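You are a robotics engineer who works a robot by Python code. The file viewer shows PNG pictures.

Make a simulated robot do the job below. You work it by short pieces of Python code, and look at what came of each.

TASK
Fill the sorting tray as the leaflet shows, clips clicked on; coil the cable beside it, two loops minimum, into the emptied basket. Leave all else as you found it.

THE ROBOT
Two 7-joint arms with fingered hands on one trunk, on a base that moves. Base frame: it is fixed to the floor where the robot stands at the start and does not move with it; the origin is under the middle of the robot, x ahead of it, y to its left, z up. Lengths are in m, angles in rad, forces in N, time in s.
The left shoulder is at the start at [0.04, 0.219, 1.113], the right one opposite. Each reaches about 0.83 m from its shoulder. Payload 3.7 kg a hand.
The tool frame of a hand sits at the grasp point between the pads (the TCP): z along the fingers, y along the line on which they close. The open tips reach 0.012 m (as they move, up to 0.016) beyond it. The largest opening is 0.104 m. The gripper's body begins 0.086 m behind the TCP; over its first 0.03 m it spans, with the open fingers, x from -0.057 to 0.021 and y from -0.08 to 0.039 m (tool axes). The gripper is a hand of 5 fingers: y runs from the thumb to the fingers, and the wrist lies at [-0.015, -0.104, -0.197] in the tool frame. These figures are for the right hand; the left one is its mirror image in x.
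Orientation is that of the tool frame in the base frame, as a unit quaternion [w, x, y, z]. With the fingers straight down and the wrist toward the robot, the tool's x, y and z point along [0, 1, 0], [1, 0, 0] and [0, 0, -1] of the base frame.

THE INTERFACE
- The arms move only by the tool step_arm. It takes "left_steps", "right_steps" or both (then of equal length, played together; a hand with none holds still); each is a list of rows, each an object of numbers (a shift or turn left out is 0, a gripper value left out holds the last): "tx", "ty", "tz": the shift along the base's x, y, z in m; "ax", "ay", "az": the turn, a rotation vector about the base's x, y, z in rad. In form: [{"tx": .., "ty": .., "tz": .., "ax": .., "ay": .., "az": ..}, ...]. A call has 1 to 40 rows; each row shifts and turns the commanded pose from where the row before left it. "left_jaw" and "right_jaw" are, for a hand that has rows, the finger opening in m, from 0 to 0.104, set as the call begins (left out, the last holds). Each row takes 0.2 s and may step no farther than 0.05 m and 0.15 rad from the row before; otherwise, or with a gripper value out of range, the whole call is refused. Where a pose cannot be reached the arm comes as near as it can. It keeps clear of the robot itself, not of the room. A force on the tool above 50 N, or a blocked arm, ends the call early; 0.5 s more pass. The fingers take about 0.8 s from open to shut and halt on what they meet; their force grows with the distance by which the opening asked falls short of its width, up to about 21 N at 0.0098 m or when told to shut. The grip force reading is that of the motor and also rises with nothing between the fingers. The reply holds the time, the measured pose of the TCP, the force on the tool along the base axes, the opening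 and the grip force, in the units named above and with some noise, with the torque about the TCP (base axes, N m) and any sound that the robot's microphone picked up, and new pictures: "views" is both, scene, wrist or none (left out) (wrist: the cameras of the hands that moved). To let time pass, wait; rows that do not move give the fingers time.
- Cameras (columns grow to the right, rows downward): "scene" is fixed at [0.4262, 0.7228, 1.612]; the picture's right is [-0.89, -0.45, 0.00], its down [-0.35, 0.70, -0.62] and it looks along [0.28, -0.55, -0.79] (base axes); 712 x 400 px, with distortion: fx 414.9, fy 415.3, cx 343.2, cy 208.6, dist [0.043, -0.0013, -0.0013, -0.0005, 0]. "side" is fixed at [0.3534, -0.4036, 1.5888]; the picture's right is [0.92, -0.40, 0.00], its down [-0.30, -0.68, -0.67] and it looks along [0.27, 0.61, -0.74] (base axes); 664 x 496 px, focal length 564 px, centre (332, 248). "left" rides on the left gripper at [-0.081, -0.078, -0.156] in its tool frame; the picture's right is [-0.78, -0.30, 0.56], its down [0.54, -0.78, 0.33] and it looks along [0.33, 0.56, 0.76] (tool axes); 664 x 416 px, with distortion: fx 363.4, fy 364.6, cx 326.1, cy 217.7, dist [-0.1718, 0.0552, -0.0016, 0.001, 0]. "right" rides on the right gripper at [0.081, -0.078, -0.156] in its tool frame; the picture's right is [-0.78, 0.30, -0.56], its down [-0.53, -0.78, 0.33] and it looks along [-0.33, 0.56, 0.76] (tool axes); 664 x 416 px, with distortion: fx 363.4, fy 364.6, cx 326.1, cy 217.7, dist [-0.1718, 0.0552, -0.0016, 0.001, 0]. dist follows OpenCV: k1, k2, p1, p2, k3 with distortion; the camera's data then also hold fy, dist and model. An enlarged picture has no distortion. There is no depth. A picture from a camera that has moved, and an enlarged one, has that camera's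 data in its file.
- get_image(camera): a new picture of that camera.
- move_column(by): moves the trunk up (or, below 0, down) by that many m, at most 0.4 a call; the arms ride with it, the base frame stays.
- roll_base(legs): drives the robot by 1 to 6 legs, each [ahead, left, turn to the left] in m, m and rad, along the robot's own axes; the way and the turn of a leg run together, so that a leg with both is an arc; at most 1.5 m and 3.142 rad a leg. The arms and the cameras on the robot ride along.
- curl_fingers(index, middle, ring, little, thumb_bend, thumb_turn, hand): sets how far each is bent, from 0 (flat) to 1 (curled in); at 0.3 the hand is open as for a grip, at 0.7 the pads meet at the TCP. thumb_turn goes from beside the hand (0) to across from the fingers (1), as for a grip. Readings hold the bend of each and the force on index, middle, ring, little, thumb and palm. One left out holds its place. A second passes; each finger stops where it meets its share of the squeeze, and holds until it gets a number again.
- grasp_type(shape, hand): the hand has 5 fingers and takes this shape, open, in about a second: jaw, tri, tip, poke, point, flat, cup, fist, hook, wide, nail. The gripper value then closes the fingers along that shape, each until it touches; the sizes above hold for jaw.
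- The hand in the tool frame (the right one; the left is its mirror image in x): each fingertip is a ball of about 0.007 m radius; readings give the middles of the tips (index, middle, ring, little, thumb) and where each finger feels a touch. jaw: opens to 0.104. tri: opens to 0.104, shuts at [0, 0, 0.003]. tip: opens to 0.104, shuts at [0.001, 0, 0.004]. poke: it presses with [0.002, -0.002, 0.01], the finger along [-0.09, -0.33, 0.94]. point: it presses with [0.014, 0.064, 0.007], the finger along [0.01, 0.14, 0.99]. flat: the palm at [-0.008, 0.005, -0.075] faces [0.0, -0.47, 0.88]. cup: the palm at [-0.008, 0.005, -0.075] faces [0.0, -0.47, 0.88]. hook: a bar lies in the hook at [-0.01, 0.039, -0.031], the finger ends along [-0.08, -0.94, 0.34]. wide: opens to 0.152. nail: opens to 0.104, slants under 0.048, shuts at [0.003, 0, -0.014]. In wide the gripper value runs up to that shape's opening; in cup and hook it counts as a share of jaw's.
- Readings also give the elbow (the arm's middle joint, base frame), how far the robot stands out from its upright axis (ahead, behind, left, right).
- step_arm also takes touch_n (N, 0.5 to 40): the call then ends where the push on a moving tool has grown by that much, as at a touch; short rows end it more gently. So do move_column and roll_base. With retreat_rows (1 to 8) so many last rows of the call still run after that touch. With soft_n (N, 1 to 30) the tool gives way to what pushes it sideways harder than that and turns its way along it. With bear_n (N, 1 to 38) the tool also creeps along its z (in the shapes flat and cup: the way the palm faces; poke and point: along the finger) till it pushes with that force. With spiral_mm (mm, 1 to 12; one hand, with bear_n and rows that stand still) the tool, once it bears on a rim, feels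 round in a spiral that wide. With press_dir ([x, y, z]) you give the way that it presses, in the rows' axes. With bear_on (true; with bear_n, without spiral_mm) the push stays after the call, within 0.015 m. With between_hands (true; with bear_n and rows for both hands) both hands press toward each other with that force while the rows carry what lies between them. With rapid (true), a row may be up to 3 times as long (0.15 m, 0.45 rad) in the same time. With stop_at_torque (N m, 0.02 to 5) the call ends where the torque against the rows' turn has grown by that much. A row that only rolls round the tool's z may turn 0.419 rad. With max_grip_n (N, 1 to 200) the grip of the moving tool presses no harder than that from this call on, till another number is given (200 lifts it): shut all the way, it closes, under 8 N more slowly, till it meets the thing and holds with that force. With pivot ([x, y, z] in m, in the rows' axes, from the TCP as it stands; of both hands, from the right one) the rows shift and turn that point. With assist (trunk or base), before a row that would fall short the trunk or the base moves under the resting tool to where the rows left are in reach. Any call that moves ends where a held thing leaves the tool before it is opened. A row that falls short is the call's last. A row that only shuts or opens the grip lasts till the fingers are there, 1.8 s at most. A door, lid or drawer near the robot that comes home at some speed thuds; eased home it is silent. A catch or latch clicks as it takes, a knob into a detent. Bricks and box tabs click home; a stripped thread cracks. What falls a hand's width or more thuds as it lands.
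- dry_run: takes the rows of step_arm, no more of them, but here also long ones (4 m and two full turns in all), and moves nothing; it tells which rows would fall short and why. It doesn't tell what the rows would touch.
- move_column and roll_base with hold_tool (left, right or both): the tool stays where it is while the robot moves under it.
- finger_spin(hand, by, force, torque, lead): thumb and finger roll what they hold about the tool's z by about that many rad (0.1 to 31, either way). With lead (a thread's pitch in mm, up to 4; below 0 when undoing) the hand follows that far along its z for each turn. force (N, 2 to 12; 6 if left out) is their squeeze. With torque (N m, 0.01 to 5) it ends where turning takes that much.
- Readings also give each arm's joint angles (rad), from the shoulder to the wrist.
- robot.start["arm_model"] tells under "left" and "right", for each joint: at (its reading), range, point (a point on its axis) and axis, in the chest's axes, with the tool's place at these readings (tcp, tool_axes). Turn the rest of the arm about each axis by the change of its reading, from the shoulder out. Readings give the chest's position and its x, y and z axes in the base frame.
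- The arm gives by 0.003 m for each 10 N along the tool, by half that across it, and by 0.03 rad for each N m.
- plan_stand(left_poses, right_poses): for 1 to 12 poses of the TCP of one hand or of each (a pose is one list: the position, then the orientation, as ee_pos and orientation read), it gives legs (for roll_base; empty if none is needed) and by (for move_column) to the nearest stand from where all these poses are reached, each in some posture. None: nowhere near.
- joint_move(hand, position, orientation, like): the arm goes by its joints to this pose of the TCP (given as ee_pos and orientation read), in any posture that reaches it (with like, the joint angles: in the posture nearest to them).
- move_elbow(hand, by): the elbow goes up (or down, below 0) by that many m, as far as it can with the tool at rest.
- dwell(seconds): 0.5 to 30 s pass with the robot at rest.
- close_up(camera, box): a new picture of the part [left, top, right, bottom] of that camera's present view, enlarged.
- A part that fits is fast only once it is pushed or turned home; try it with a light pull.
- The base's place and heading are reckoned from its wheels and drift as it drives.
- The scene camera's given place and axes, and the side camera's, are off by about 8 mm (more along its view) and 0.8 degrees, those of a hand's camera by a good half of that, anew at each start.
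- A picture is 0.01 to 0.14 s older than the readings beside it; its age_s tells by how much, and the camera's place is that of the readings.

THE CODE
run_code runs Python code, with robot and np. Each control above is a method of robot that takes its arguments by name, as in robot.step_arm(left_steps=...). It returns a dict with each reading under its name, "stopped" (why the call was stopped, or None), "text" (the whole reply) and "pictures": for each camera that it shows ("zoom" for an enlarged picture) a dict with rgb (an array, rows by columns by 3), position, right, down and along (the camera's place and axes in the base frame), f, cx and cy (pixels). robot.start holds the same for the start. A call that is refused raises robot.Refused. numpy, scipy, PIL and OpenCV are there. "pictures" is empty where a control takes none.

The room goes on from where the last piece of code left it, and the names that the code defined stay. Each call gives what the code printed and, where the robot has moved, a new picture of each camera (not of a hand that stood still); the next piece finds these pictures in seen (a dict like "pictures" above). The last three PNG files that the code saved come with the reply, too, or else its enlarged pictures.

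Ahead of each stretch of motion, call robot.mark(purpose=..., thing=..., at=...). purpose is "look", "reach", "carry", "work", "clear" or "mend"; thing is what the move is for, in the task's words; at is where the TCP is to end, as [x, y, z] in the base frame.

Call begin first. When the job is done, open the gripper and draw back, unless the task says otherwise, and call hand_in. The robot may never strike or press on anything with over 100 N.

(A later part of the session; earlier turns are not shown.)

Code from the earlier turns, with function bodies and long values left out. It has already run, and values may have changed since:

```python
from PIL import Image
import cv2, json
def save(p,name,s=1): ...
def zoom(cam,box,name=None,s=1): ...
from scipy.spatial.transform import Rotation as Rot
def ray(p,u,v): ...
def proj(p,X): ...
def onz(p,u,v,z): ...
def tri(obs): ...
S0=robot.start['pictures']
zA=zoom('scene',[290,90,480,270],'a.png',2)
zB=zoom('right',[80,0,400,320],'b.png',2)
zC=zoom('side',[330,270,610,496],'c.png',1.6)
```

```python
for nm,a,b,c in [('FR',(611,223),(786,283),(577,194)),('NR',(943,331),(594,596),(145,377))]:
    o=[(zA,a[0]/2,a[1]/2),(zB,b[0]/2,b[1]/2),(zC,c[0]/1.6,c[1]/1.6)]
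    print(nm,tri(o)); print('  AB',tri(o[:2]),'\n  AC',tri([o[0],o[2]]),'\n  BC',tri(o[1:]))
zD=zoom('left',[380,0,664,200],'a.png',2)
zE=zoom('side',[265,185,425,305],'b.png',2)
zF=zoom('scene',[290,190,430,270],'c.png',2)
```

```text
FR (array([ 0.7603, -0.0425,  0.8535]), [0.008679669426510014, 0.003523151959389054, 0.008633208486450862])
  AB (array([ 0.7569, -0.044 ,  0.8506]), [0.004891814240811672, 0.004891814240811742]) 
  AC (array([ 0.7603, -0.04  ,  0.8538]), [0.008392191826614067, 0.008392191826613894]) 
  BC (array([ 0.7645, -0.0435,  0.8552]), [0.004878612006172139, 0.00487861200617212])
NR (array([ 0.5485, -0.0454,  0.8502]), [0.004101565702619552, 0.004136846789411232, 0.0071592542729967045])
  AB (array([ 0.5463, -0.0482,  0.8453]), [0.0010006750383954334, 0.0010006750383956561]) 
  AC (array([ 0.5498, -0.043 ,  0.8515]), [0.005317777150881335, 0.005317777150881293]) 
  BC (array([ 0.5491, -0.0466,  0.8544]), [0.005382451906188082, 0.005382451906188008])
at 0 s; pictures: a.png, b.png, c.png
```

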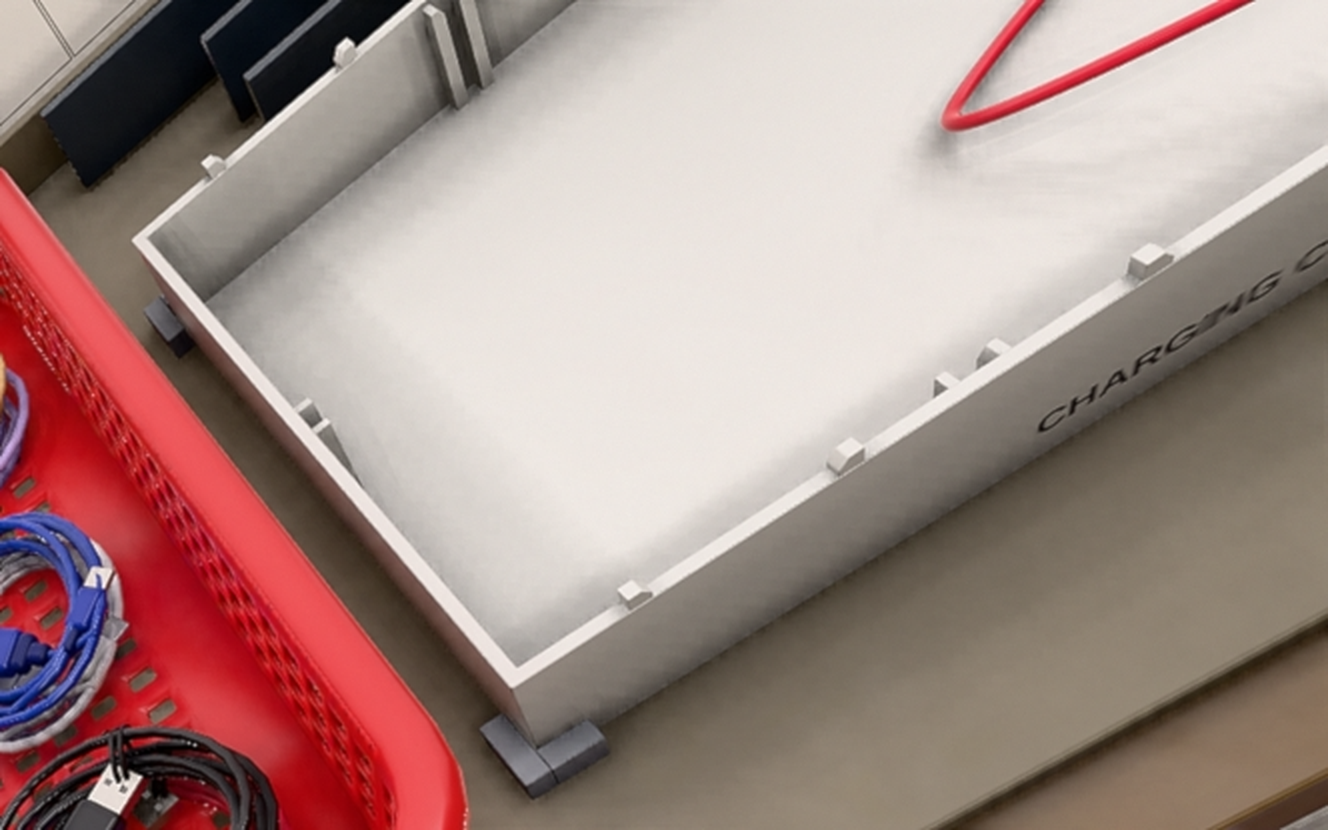

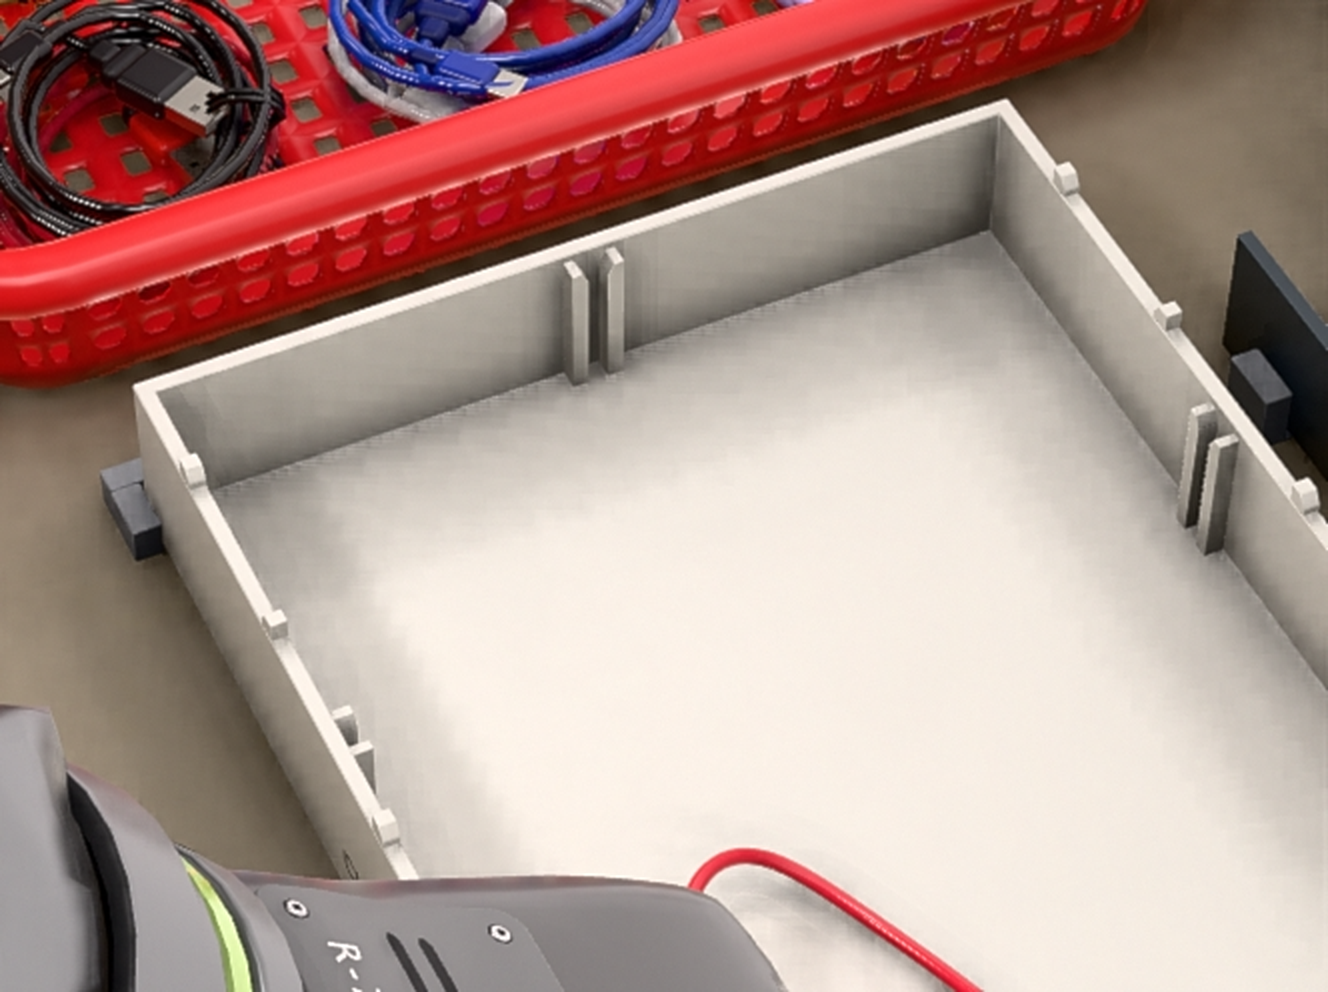

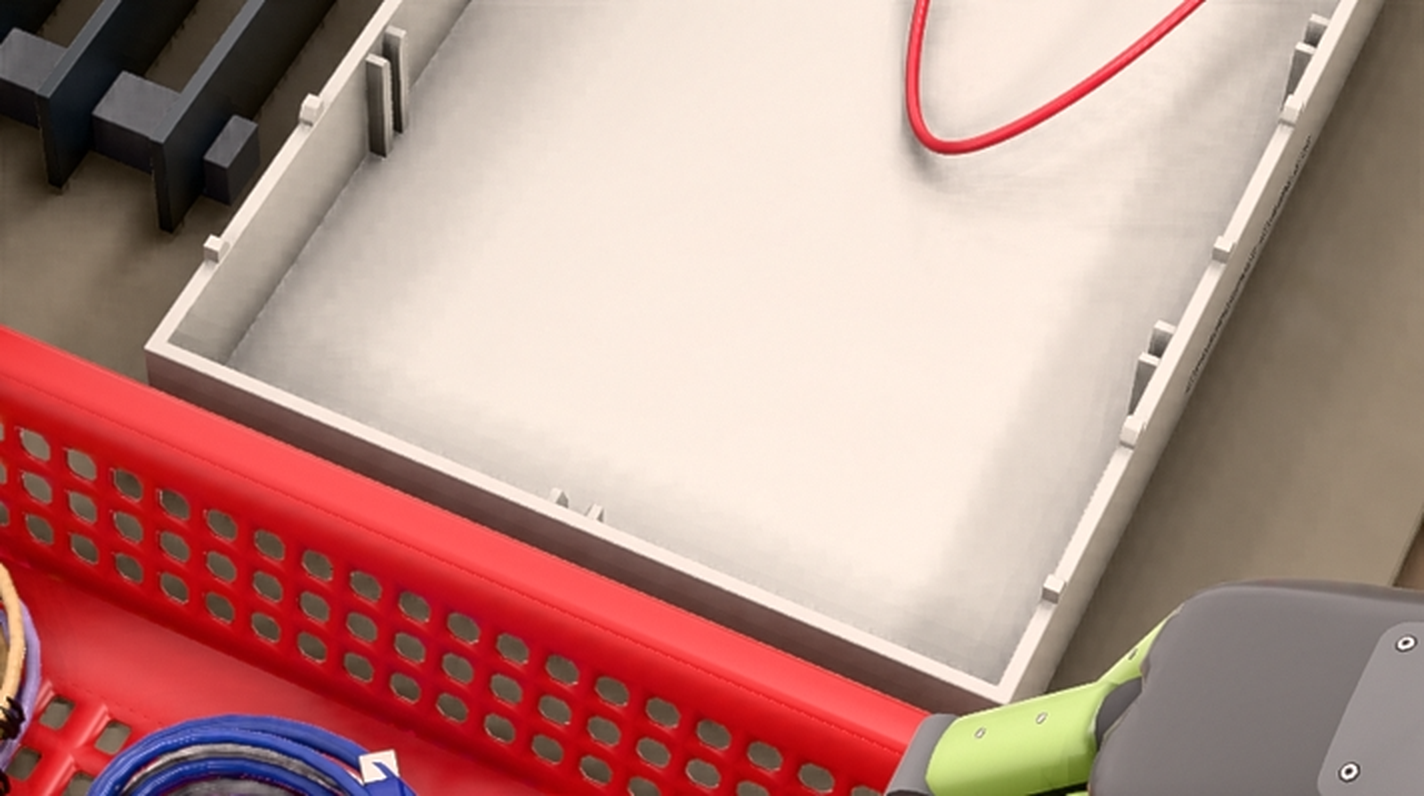

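```python
zG=zoom('side',[395,180,555,320],'a.png',2)
zH=zoom('scene',[255,120,355,220],'b.png',2)
zI=zoom('scene',[335,95,455,162],'c.png',2)
```

```text
at 0 s; pictures: a.png, b.png, c.png
```

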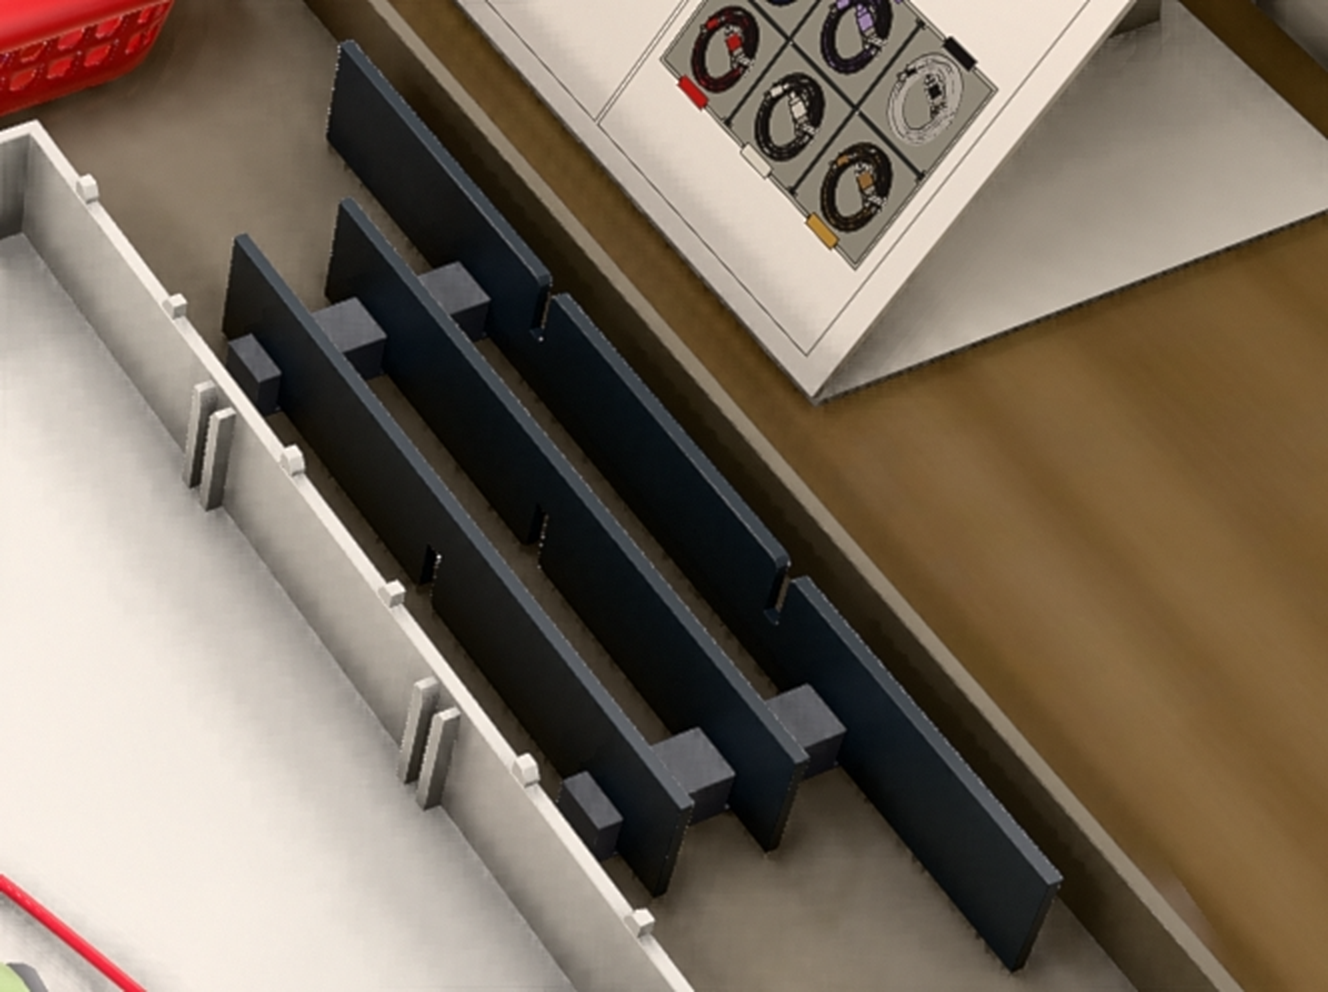

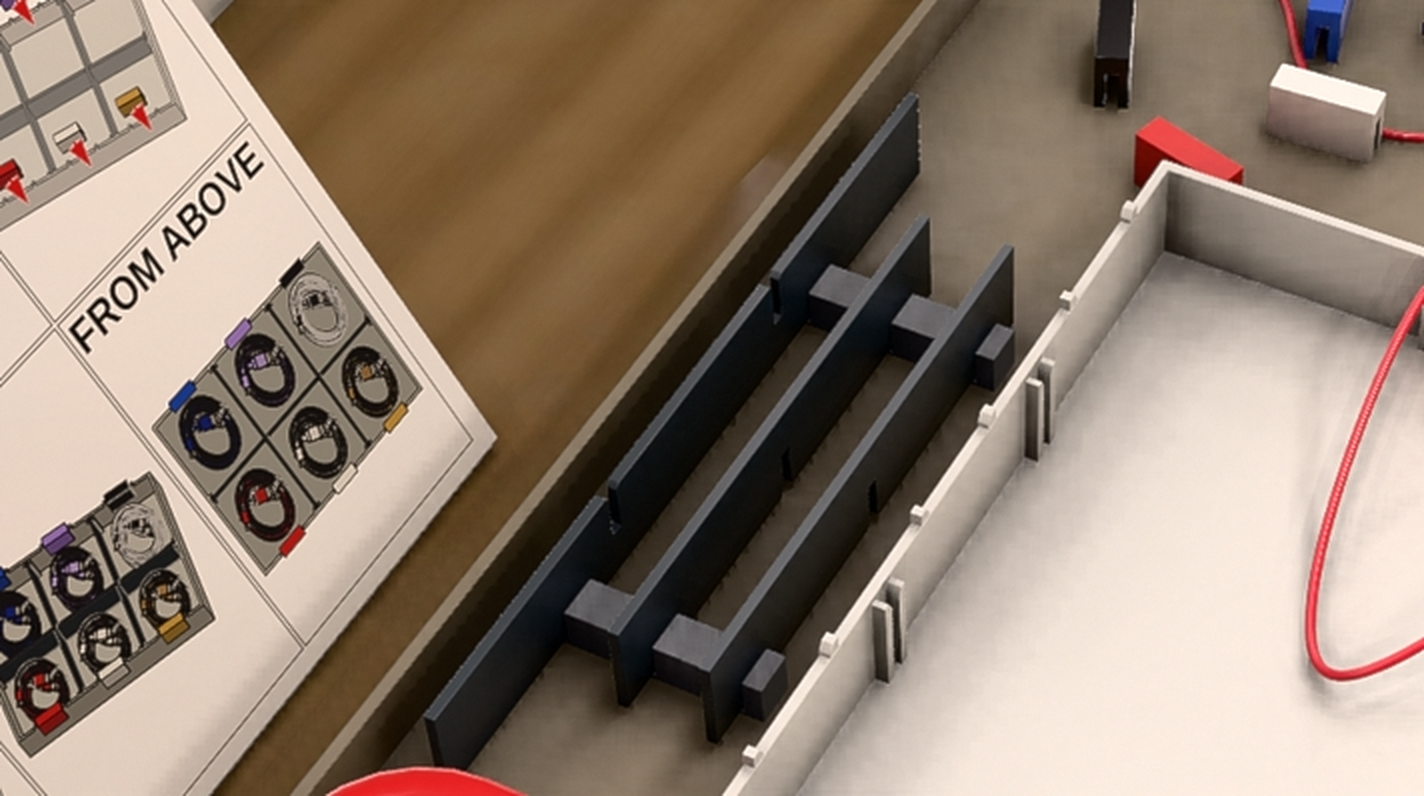

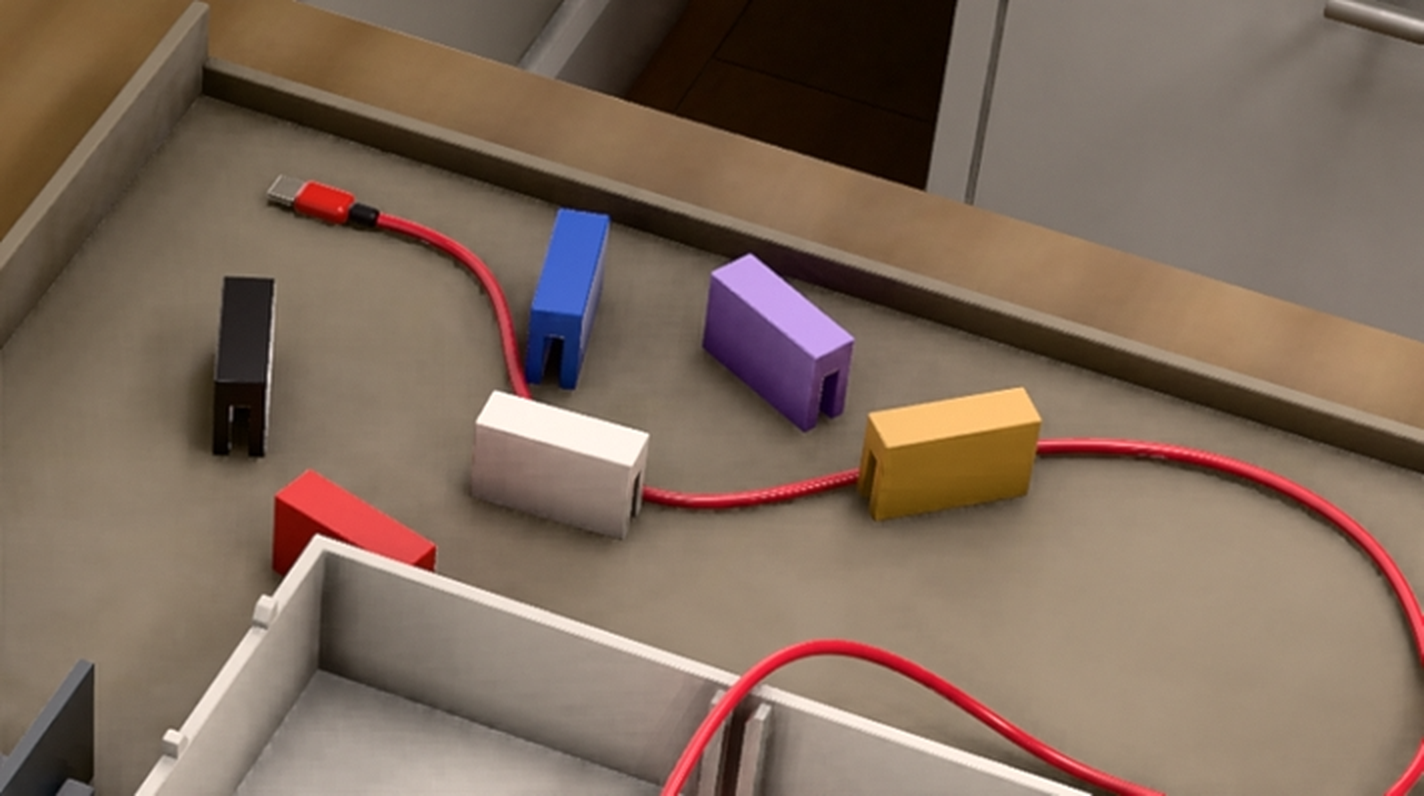

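```python
zJ=zoom('side',[440,320,600,460],'a.png',2)
zK=zoom('right',[255,85,400,245],'b.png',2)
zL=zoom('right',[150,0,330,112],'c.png',2)
```

```text
at 0 s; pictures: a.png, b.png, c.png
```

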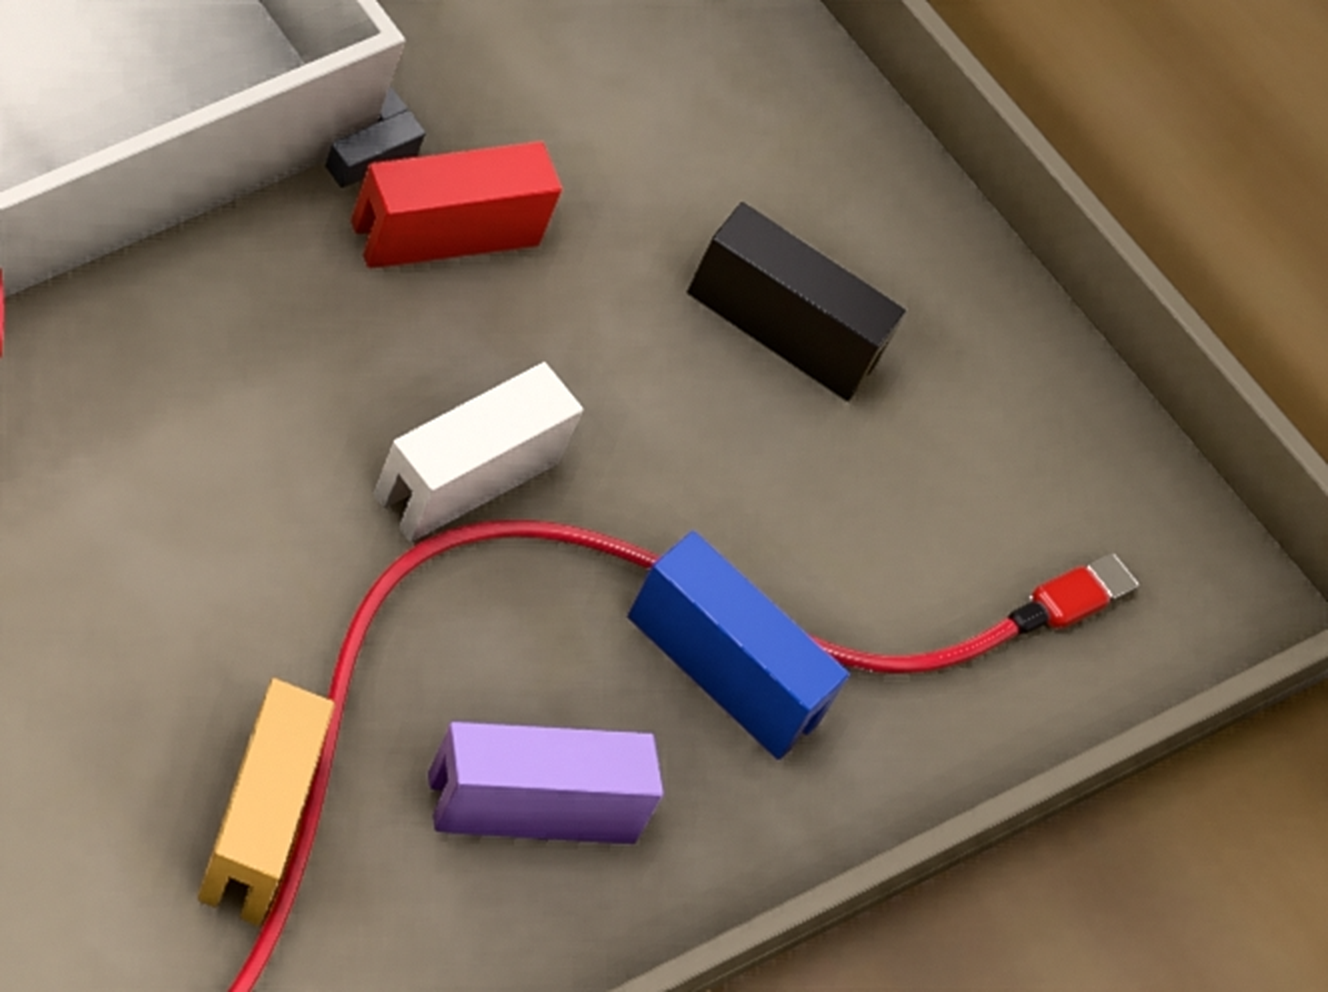

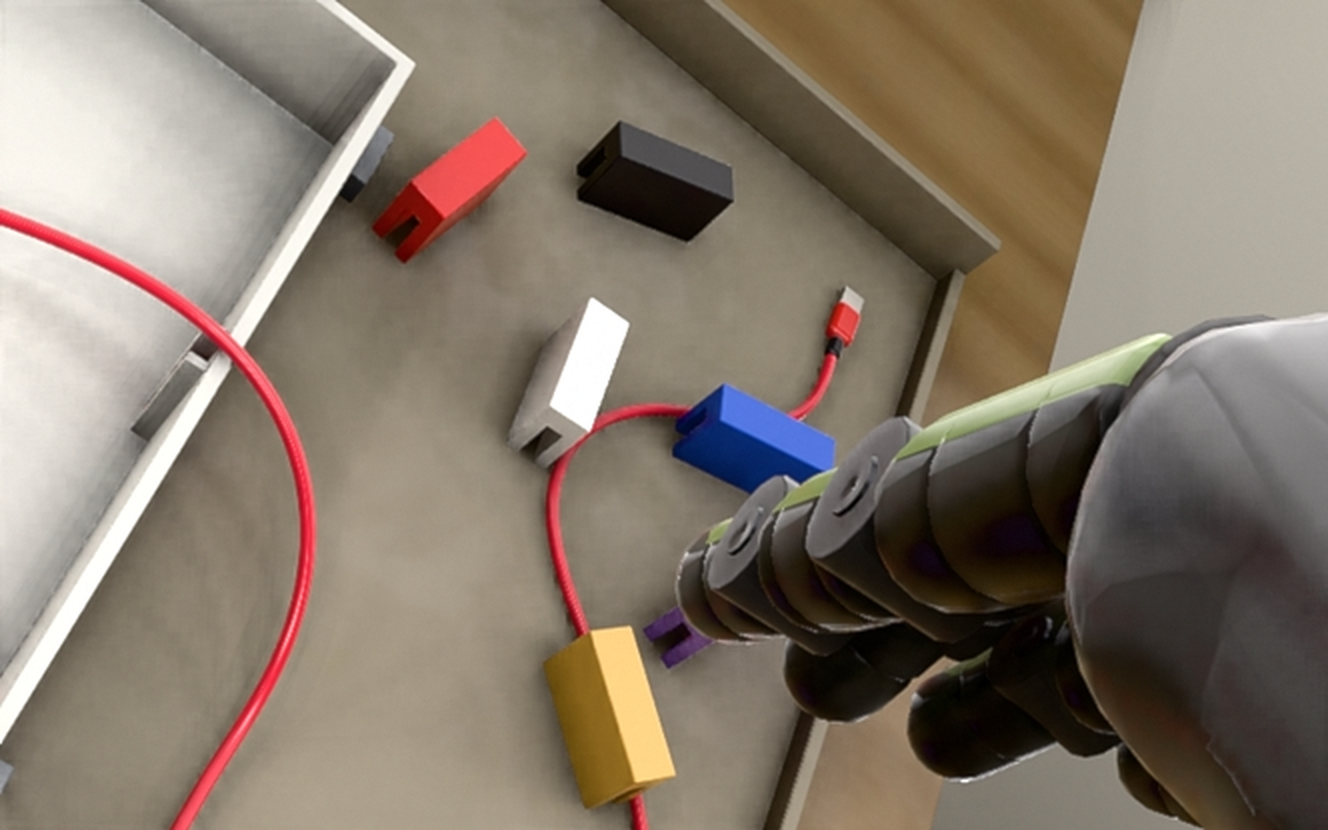

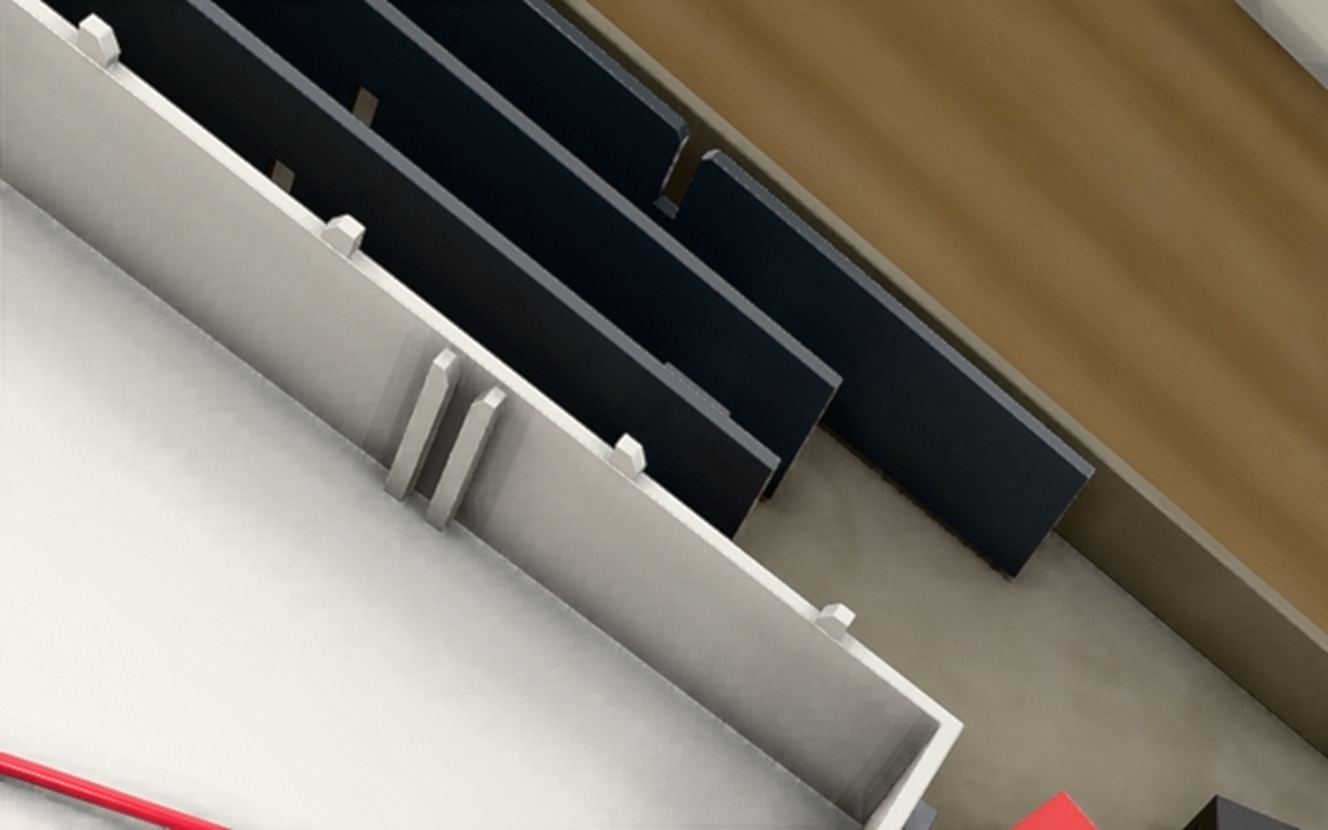

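```python
from scipy.optimize import least_squares
OBS=[]  # (name, cam, pic, u, v, sigma_px)
def add(cam,p,s,d,sig=1.0):
    for k,(u,v) in d.items(): OBS.append((k,cam,p,u/s,v/s,sig))
def quad(n,pts): return {n+l:q for l,q in zip('ABCD',pts) if q is not None}
add('side',zJ,2,{**quad('red',[(368,164),(543,142),(562,188),(386,211)]),**quad('black',[(742,202),(905,310),(878,348),(714,240)]),**quad('white',[(393,442),(545,362),(583,408),(431,489)]),**quad('blue',[(693,531),(850,674),(808,711),(654,568)]),**quad('purple',[(452,722),(653,734),(662,796),(457,784)]),**quad('gold',[(274,679),(334,701),(279,878),(215,854)]),'FR':(404,40)})
add('scene',zI,2,{**quad('red',[None,(275,495),(310,470),(436,546)]),**quad('white',[(631,467),(476,424),(494,391),(649,433)]),**quad('black',[(216,381),(224,277),(274,279),(265,382)]),**quad('blue',[(531,309),(559,209),(609,214),(582,316)]),**quad('purple',[(815,359),(711,274),(750,253),(854,338)]),**quad('gold',[(885,447),(867,414),(1023,387),(1041,420)]),'FR':(317,535)})
add('right',zK,2,{**quad('red',[(411,180),(497,117),(527,153),(443,218)]),**quad('white',[(550,404),(592,297),(629,323),(589,431)]),**quad('black',[(621,121),(733,167),(733,199),(620,155)]),**quad('blue',[(724,384),(835,439),None,(721,418)]),**quad('gold',[(591,631),(630,626),(675,776),(635,785)]),'FR':(414,64)})
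add('side',zG,2,dict(s1L=(241,236),s1R=(688,806),s2L=(347,201),s2R=(803,760),lgL=(347,43),lgR=(1055,883),f1=(87,181),f2=(175,301),f3=(292,454),f4=(393,588),f5=(526,763),f6=(641,917),FL=(37,121)))
add('scene',zH,2,dict(s1L=(708,672),s1R=(1009,247),s2L=(617,634),s2R=(925,218),lgL=(431,718),lgR=(913,96),f6=(1129,206),f5=(1068,295),f4=(988,410),f3=(918,511),f2=(829,639),f1=(751,751),FR=(1165,160)))
add('right',zL,2,dict(s1R=(776,463),s2R=(838,382),lgR=(1090,472),f3=(95,24),f4=(348,223),f5=(629,443),f6=(840,612),FR=(963,725)))
add('left',zD,2,dict(lgL=(44,115),s2L=(204,39),s1L=(247,76),FL=(133,240),NL=(512,686),n1=(632,590),n2=(848,450),n3=(1148,254),f1=(213,162),f2=(345,46)))
add('side',zE,2,dict(FL=(1007,100),NL=(134,386),n1=(190,461),n2=(274,617),n3=(385,818),f1=(1065,170),f2=(1168,309),f3=(1304,487)))
add('scene',zF,2,dict(FL=(145,348),n1=(1054,582),n2=(1133,424),n3=(1224,243),n4=(1295,101),f1=(214,243),f2=(312,101)))
add('right',zB,2,dict(n3=(101,299),n4=(248,385),NR=(594,596)))
add('scene',zA,2,dict(NR=(943,331)))
add('side',zC,1.6,dict(NR=(145,377)))
CAMS=['scene','side','left','right']
CORR={c:np.zeros(6) for c in CAMS}
def corr(p,cam,c=None):
    c=CORR[cam] if c is None else c
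    R=np.stack([p['right'],p['down'],p['along']],1); u,_,vt=np.linalg.svd(R); R=u@vt
    q=dict(p); q['position']=np.array(p['position'])+R@c[:3]
    R2=R@Rot.from_rotvec(c[3:]).as_matrix()
    q['right'],q['down'],q['along']=R2.T
    return q
KNOWN={}  # name -> (X, sigma)
def bundle(extra=None,verbose=True):
    names=sorted({o[0] for o in OBS})
    X0=[]
    for n in names:
        ob=[(corr(o[2],o[1]),o[3],o[4]) for o in OBS if o[0]==n]
        X0.append(KNOWN[n][0] if n in KNOWN else tri(ob)[0])
    idx={n:i for i,n in enumerate(names)}
    groups={}
    for o in OBS: groups.setdefault(id(o[2]),[]).append(o)
    sig={'scene':[.005,.005,.008]+[.009]*3,'side':[.005,.005,.008]+[.009]*3,'left':[.003,.003,.004]+[.005]*3,'right':[.003,.003,.004]+[.005]*3}
    def f(x,split=False):
        C={c:x[6*i:6*i+6] for i,c in enumerate(CAMS)}; X=x[24:].reshape(-1,3); r=[]; lab=[]
        for g in groups.values():
            q=corr(g[0][2],g[0][1],C[g[0][1]])
            uv=proj(q,X[[idx[o[0]] for o in g]])
            r.append(((uv-np.array([[o[3],o[4]] for o in g]))/np.array([[o[5]] for o in g])).ravel()); lab+=[(o[0],o[1]) for o in g]
        if split: return np.concatenate(r).reshape(-1,2),lab
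        for c in CAMS: r.append(C[c]/np.array(sig[c]))
        for n,(Xk,s) in KNOWN.items():
            if n in idx: r.append((X[idx[n]]-Xk)/s)
        if extra: r.append(np.array(extra({n:X[i] for n,i in idx.items()})))
        return np.concatenate(r)
    x0=np.concatenate([CORR[c] for c in CAMS]+X0)
    s=least_squares(f,x0,loss='soft_l1',f_scale=2.0,x_scale=0.001)
    for i,c in enumerate(CAMS): CORR[c]=s.x[6*i:6*i+6]
    P={n:s.x[24:].reshape(-1,3)[i] for n,i in idx.items()}
    res,lab=f(s.x,True)
    if verbose:
        print('rms',np.sqrt((res**2).mean()))
        for e,l in zip(res,lab):
            if np.linalg.norm(e)>2: print('big',l,e)
        for c in CAMS: print(c,CORR[c])
    return P
def level(P):
    r=[]
    for grp in (['FL','FR','NL','NR'],[c+l for c in ['red','black','white','blue','purple','gold'] for l in 'ABCD']):
        z=np.array([P[n][2] for n in grp]); r+=list((z-z.mean())/0.0004)
    return r
P=bundle(level)
for n in P: print(n,P[n])
```

```text
rms 0.36154298771456633
scene [ 0.0034  0.0026 -0.0086  0.0071 -0.     -0.0066]
side [-0.0028  0.0026  0.0044 -0.0073 -0.0037  0.0084]
left [-0.0014 -0.0015 -0.0034  0.0066 -0.0038  0.002 ]
right [ 0.     -0.0007  0.0062 -0.004  -0.003  -0.0029]
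FL [0.7521 0.2699 0.8545]
FR [ 0.7547 -0.047   0.8545]
NL [0.54   0.2675 0.8545]
NR [ 0.5434 -0.0495  0.8546]
blackA [ 0.8074 -0.103   0.8367]
blackB [ 0.8225 -0.1385  0.8367]
blackC [ 0.8116 -0.1432  0.8367]
blackD [ 0.7965 -0.1079  0.8366]
blueA [ 0.751  -0.1619  0.8366]
blueB [ 0.7604 -0.1997  0.8367]
blueC [ 0.7482 -0.2028  0.8369]
blueD [ 0.7392 -0.1652  0.8367]
f1 [0.7507 0.2395 0.8596]
f2 [0.7509 0.1923 0.8597]
f3 [0.7516 0.1352 0.8593]
f4 [0.7519 0.0879 0.8596]
f5 [0.7525 0.0306 0.8597]
f6 [ 0.7529 -0.0163  0.8593]
goldA [ 0.6564 -0.1545  0.8366]
goldB [ 0.6645 -0.1633  0.8367]
goldC [ 0.635  -0.1892  0.8368]
goldD [ 0.6267 -0.1802  0.8367]
lgL [0.8449 0.2661 0.8505]
lgR [ 0.8479 -0.0414  0.8501]
n1 [0.5417 0.2373 0.8598]
n2 [0.5422 0.1901 0.8596]
n3 [0.5429 0.1324 0.8597]
n4 [0.5429 0.0856 0.8606]
purpleA [ 0.6831 -0.1763  0.8367]
purpleB [ 0.7175 -0.1942  0.8367]
purpleC [ 0.7117 -0.2054  0.8368]
purpleD [ 0.6771 -0.1873  0.8368]
redA [ 0.7395 -0.0623  0.8368]
redB [ 0.7773 -0.073   0.8368]
redC [ 0.7739 -0.0845  0.8368]
redD [ 0.7363 -0.0739  0.8369]
s1L [0.782  0.213  0.8509]
s1R [0.7846 0.0101 0.8503]
s2L [0.8137 0.2133 0.8505]
s2R [0.816  0.0105 0.8503]
whiteA [ 0.7071 -0.1204  0.8367]
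whiteB [ 0.7461 -0.1178  0.8367]
whiteC [ 0.7469 -0.1301  0.8368]
whiteD [ 0.7078 -0.1327  0.8369]
at 0 s; pictures: none, as the robot has not moved
```

```python
def T(*obs):
    return tri([(corr(p,c),u/s,v/s) for c,p,s,u,v in obs])
def Z(c,p,s,u,v,z): return onz(corr(p,c),u/s,v/s,z)
def below(c,p,s,u,v,X):
    o,d=ray(corr(p,c),u/s,v/s); t=((X[:2]-o[:2])@d[:2])/(d[:2]@d[:2]); Y=o+t*d; return Y
print('red D bottom',below('side',zJ,2,367,267,P['redD']))
print('purple D bottom',below('side',zJ,2,435,830,P['purpleD']),below('side',zJ,2,638,843,P['purpleC']))
print('gold bottom',below('scene',zI,2,876,520,P['goldA']),below('scene',zI,2,1027,495,P['goldD']))
print('black slot top',below('scene',zI,2,240,407,(P['blackA']+P['blackD'])/2), 'bottom',below('scene',zI,2,213,455,P['blackA']))
print('inner floor FL',below('side',zE,2,991,231,P['FL']+[-.004,-.004,0]),'FR',below('scene',zI,2,320,670,P['FR']+[-.004,.004,0]))
print('lg bottom',below('side',zG,2,1014,970,P['lgR']),below('right',zL,2,1012,576,P['lgR']))
print('s1 bottom',below('side',zG,2,661,895,P['s1R']))
print('long slot top/bot',Z('side',zG,2,796,571,.8505),below('side',zG,2,772,615,Z('side',zG,2,796,571,.8505)),Z('side',zG,2,555,288,.8505))
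print('inner corner',Z('side',zJ,2,379,34,.8545),Z('right',zK,2,397,66,.8545))
print('back wall top',T(('scene',zI,2,198,2),('right',zK,2,1000,243)))
print('mat corner',T(('scene',zI,2,203,94),('right',zK,2,938,280)))
print('mat near edge',Z('right',zB,2,0,515,.813),Z('right',zB,2,660,828,.813))
print('rack block top',T(('side',zG,2,846,728),('scene',zH,2,830,265)))
for i,(a,b) in enumerate([((204,386),(223,412)),((427,682),(449,713))]):
    print('rib',Z('side',zG,2,*a,.8505),Z('side',zG,2,*b,.8505))
print('ribs',T(('side',zG,2,427,682),('right',zL,2,447,353),('scene',zH,2,1033,379)),T(('side',zG,2,449,713),('right',zL,2,495,392),('scene',zH,2,1047,360)))
zoom('side',[330,195,375,230],'a.png',1.6)
zoom('left',[400,25,480,80],'b.png',1.6)
zoom('scene',[345,110,395,140],'c.png',1.6)
```

```text
red D bottom [ 0.7363 -0.074   0.8141]
purple D bottom [ 0.677  -0.1872  0.8149] [ 0.7119 -0.2057  0.8152]
gold bottom [ 0.6557 -0.1546  0.8137] [ 0.6267 -0.1802  0.8133]
black slot top [ 0.802  -0.1055  0.8289] bottom [ 0.8076 -0.1029  0.8135]
inner floor FL [0.7484 0.2657 0.8178] FR [ 0.7506 -0.043   0.8178]
lg bottom [ 0.8476 -0.0408  0.8152] [ 0.848  -0.0411  0.8137]
s1 bottom [0.7846 0.01   0.816 ]
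long slot top/bot [0.8476 0.059  0.8505] [0.8461 0.0606 0.833 ] [0.8463 0.1638 0.8505]
inner corner [ 0.7508 -0.0434  0.8545] [ 0.7502 -0.0437  0.8545]
back wall top (array([ 0.8754, -0.2312,  0.8387]), [4.075756953550148e-06, 4.075756953798049e-06])
mat corner (array([ 0.8714, -0.2269,  0.8145]), [0.0002555985554862229, 0.00025559855548608156])
mat near edge [0.4795 0.122  0.813 ] [ 0.4844 -0.1271  0.813 ]
rack block top (array([0.8444, 0.0263, 0.8292]), [0.00012729082762480645, 0.0001272908276247299])
rib [0.7478 0.1705 0.8505] [0.7478 0.1608 0.8505]
rib [0.7492 0.0657 0.8505] [0.7491 0.0557 0.8505]
ribs (array([0.748 , 0.064 , 0.8535]), [0.00029884500486675126, 0.00010151494841717523, 0.0002918335815764966]) (array([0.7479, 0.0541, 0.8532]), [0.0002860828853396231, 8.19721793219453e-05, 0.00023868766943506363])
at 0 s; pictures: a.png, b.png, c.png
```

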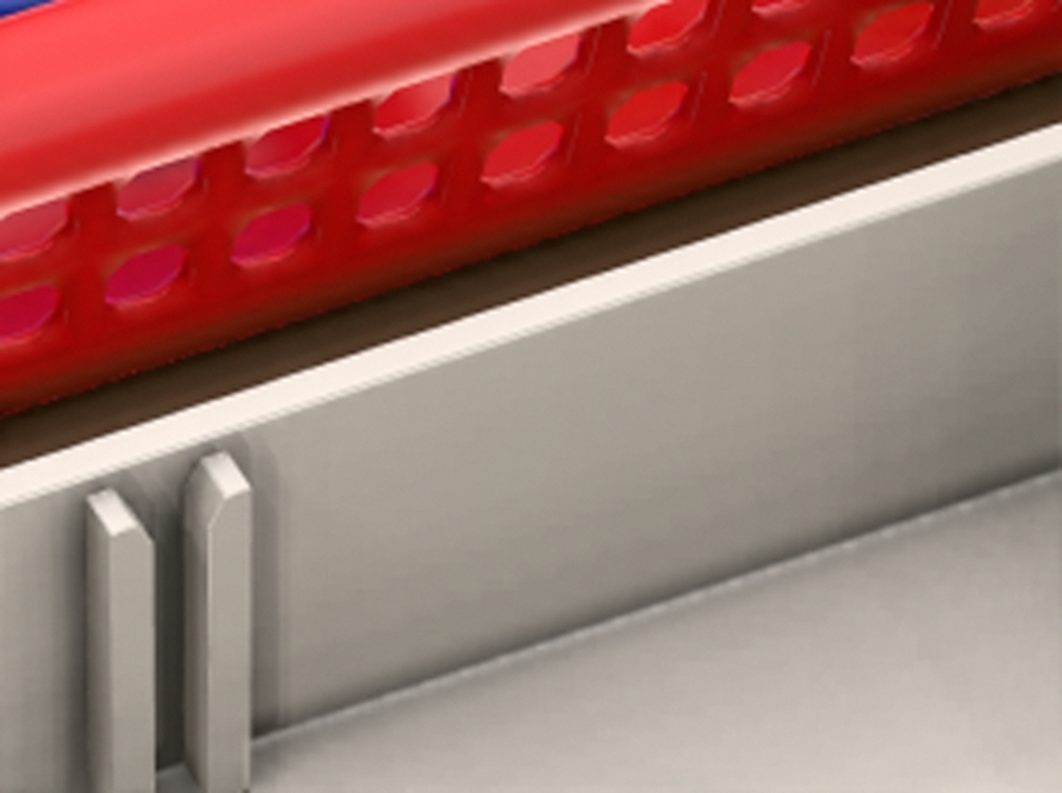

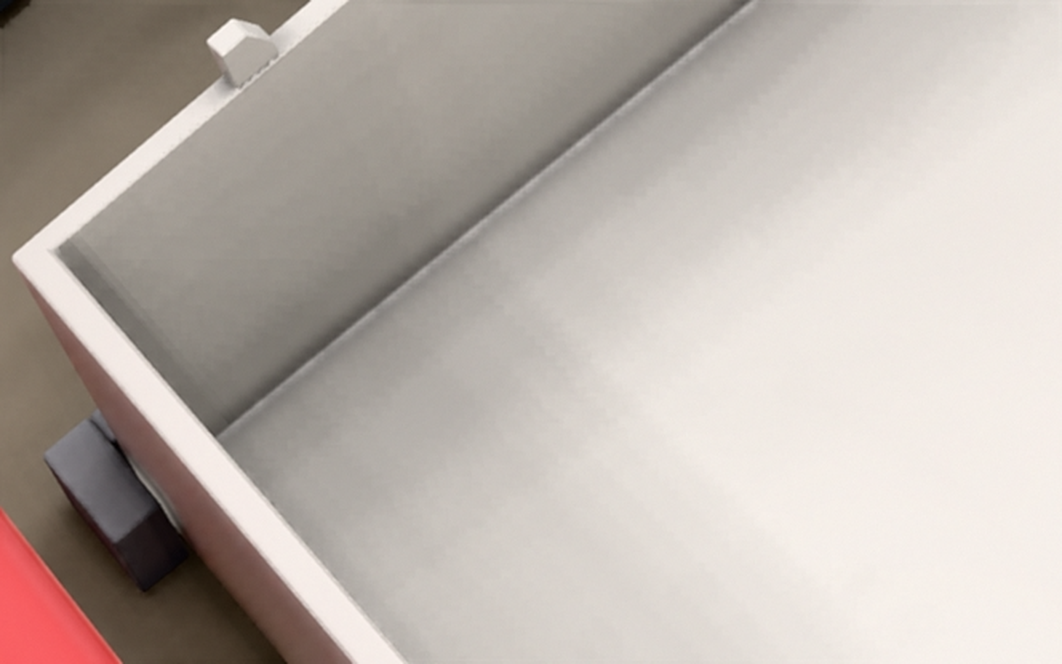

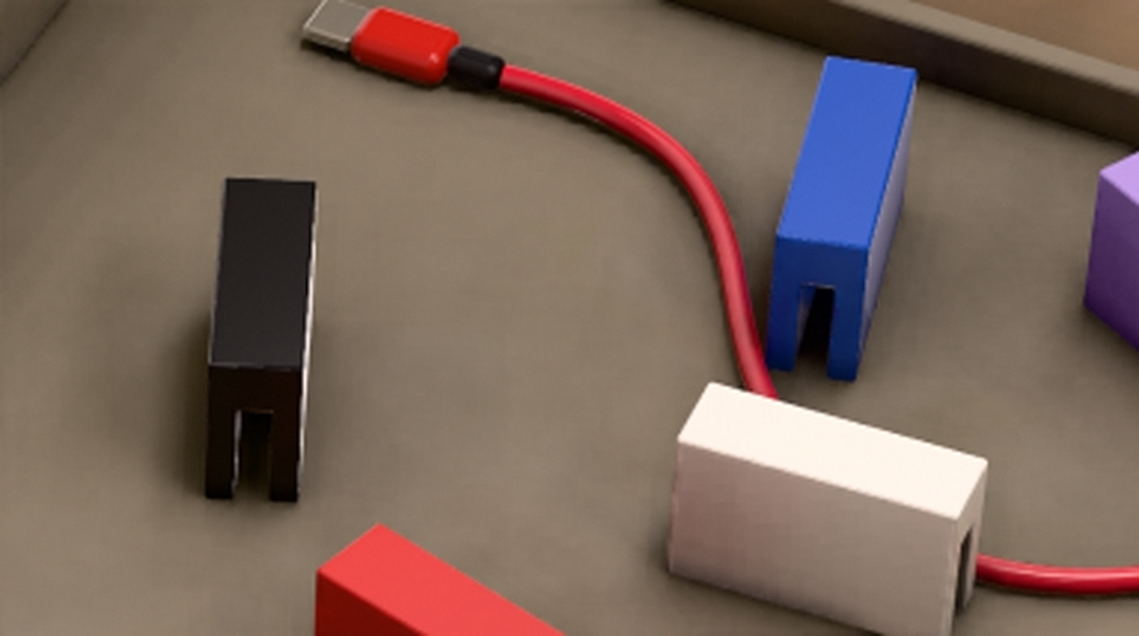

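```python
from scipy.interpolate import splprep, splev
from scipy.spatial import cKDTree
def dens(pts,n=400):
    pts=np.array(pts,float); tck,u=splprep(pts.T,s=0,k=3); return np.array(splev(np.linspace(0,1,n),tck)).T
cB=[(978,415),(968,438),(935,445),(900,441),(872,447),(852,472),(853,510),(865,545),(888,620),(893,670),(885,720),(860,760),(820,779),(770,785),(720,774),(680,750),(640,707),(600,645),(560,575),(520,520),(470,462),(420,415),(370,365),(330,320),(308,288),(304,270),(318,263),(360,274),(430,297),(500,320),(570,343),(640,370),(690,400),(722,440),(737,490),(730,540),(705,590),(680,630),(665,657)]
cA=[(632,102),(660,113),(678,138),(685,165),(700,192),(735,207),(770,208),(812,200),(880,188),(930,190),(975,205),(1010,237),(1025,275),(1018,310),(995,329),(940,345),(900,368),(850,410),(800,455),(750,491),(712,507),(696,498),(692,470),(700,420),(720,365),(742,315),(768,277),(800,262),(830,270),(870,296),(910,317),(945,327)]
qA=corr(zA,'scene'); qB=corr(zB,'right'); qC=corr(zC,'side')
dB=dens(np.array(cB)/2,120); dA=dens(np.array(cA)/2,1500); tA=cKDTree(dA)
C3=[]; 
for i,(u,v) in enumerate(dB):
    zs=np.arange(.815,.875,.0005); X=np.array([onz(qB,u,v,z) for z in zs]); d,j=tA.query(proj(qA,X))
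    d=d+30*np.abs(j/1500-i/120)*(np.abs(j/1500-i/120)>0.15)
    if C3: d=d+200*np.abs(zs-C3[-1][2])
    k=d.argmin(); C3.append(X[k])
C3=np.array(C3); L=np.r_[0,np.cumsum(np.linalg.norm(np.diff(C3,axis=0),axis=1))]
for i in range(0,120,4): print(round(L[i],3),C3[i])
print(L[-1],C3[-1])
print('USB-A tip',T(('right',zB,2,627,737),('side',zC,1.6,116,537),('scene',zA,2,1007,346)))
print('small tip',T(('right',zK,2,855,293),('side',zJ,2,1127,568),('scene',zI,2,273,186)))
def draw(p,cam,X,name,s=2,closed=False,lines=True):
    im=cv2.resize(np.asarray(p['rgb']).astype(np.uint8),None,fx=s,fy=s,interpolation=cv2.INTER_CUBIC)
    q=corr(p,cam)
    for Xi in (X if isinstance(X,list) else [X]):
        uv=proj(q,Xi)*s-0.5
        if lines and len(uv)>1: cv2.polylines(im,[np.round(uv*16).astype(np.int32)],closed,(0,255,0),1,cv2.LINE_AA,4)
        else:
            for a in uv: cv2.circle(im,tuple(np.round(a*16).astype(int).tolist()),40,(0,255,0),1,cv2.LINE_AA,4)
    Image.fromarray(im).save(name)
draw(zC,'side',C3,'a.png')
def ortho(p,cam,z,xr,yr,res=0.0005):
    xs=np.arange(xr[1],xr[0],-res); ys=np.arange(yr[1],yr[0],-res); Xg,Yg=np.meshgrid(xs,ys,indexing='ij')
    uv=proj(corr(p,cam),np.stack([Xg.ravel(),Yg.ravel(),np.full(Xg.size,z)],1)).reshape(*Xg.shape,2).astype(np.float32)-0.5
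    return cv2.remap(np.asarray(p['rgb']).astype(np.uint8),uv[...,0],uv[...,1],cv2.INTER_CUBIC)
def grid(im,xr,yr,res,step=0.05):
    im=im.copy()
    for x in np.arange(np.ceil(xr[0]/step)*step,xr[1],step):
        r=int(round((xr[1]-x)/res)); cv2.line(im,(0,r),(im.shape[1],r),(0,200,255),1); cv2.putText(im,'%.2f'%x,(2,r-2),0,.45,(0,255,255),1)
    for y in np.arange(np.ceil(yr[0]/step)*step,yr[1],step):
        c=int(round((yr[1]-y)/res)); cv2.line(im,(c,0),(c,im.shape[0]),(0,200,255),1); cv2.putText(im,'%.2f'%y,(c+2,12),0,.45,(0,255,255),1)
    return im
xr,yr=(.4,1.1),(-.35,.65)
Image.fromarray(grid(ortho(S0['scene'],'scene',.8145,xr,yr,.0008),xr,yr,.0008)).save('b.png')
Image.fromarray(grid(ortho(S0['side'],'side',.8145,xr,yr,.0008),xr,yr,.0008)).save('c.png')
```

```text
0.0 [ 0.8089 -0.1994  0.818 ]
0.058 [ 0.7614 -0.1747  0.8155]
0.111 [ 0.7249 -0.1393  0.815 ]
0.156 [ 0.6825 -0.1496  0.815 ]
0.194 [ 0.6557 -0.1765  0.815 ]
0.232 [ 0.6257 -0.1991  0.815 ]
0.269 [ 0.5905 -0.2109  0.815 ]
0.307 [ 0.5538 -0.2038  0.815 ]
0.346 [ 0.5283 -0.1755  0.8165]
0.381 [ 0.5155 -0.143   0.82  ]
0.412 [ 0.5165 -0.1123  0.822 ]
0.444 [ 0.5241 -0.0839  0.831 ]
0.475 [ 0.5324 -0.0581  0.846 ]
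0.503 [ 0.5422 -0.035   0.8565]
0.528 [ 0.5531 -0.0119  0.857 ]
0.553 [0.5622 0.0114 0.857 ]
0.577 [0.5683 0.0345 0.857 ]
0.6 [0.5742 0.0569 0.857 ]
0.623 [0.5815 0.0791 0.857 ]
0.648 [0.5928 0.1006 0.857 ]
0.705 [0.63   0.1021 0.8215]
0.73 [0.6406 0.0806 0.819 ]
0.756 [0.6483 0.0559 0.8225]
0.785 [0.652  0.0291 0.832 ]
0.816 [0.6527 0.0013 0.845 ]
0.846 [ 0.6523 -0.0273  0.8545]
0.876 [ 0.6446 -0.056   0.857 ]
0.908 [ 0.6314 -0.0809  0.843 ]
0.941 [ 0.6078 -0.0932  0.8245]
0.974 [ 0.577 -0.094  0.815]
0.9989272692592565 [ 0.5519 -0.0932  0.8155]
USB-A tip (array([ 0.5106, -0.0934,  0.819 ]), [0.0012807653744733992, 0.000897368597813055, 0.0007302609690957126])
small tip (array([ 0.8378, -0.1989,  0.8167]), [0.00030181043640975226, 0.00032601399321331975, 0.0003373009946213579])
at 0 s; pictures: a.png, b.png, c.png
```

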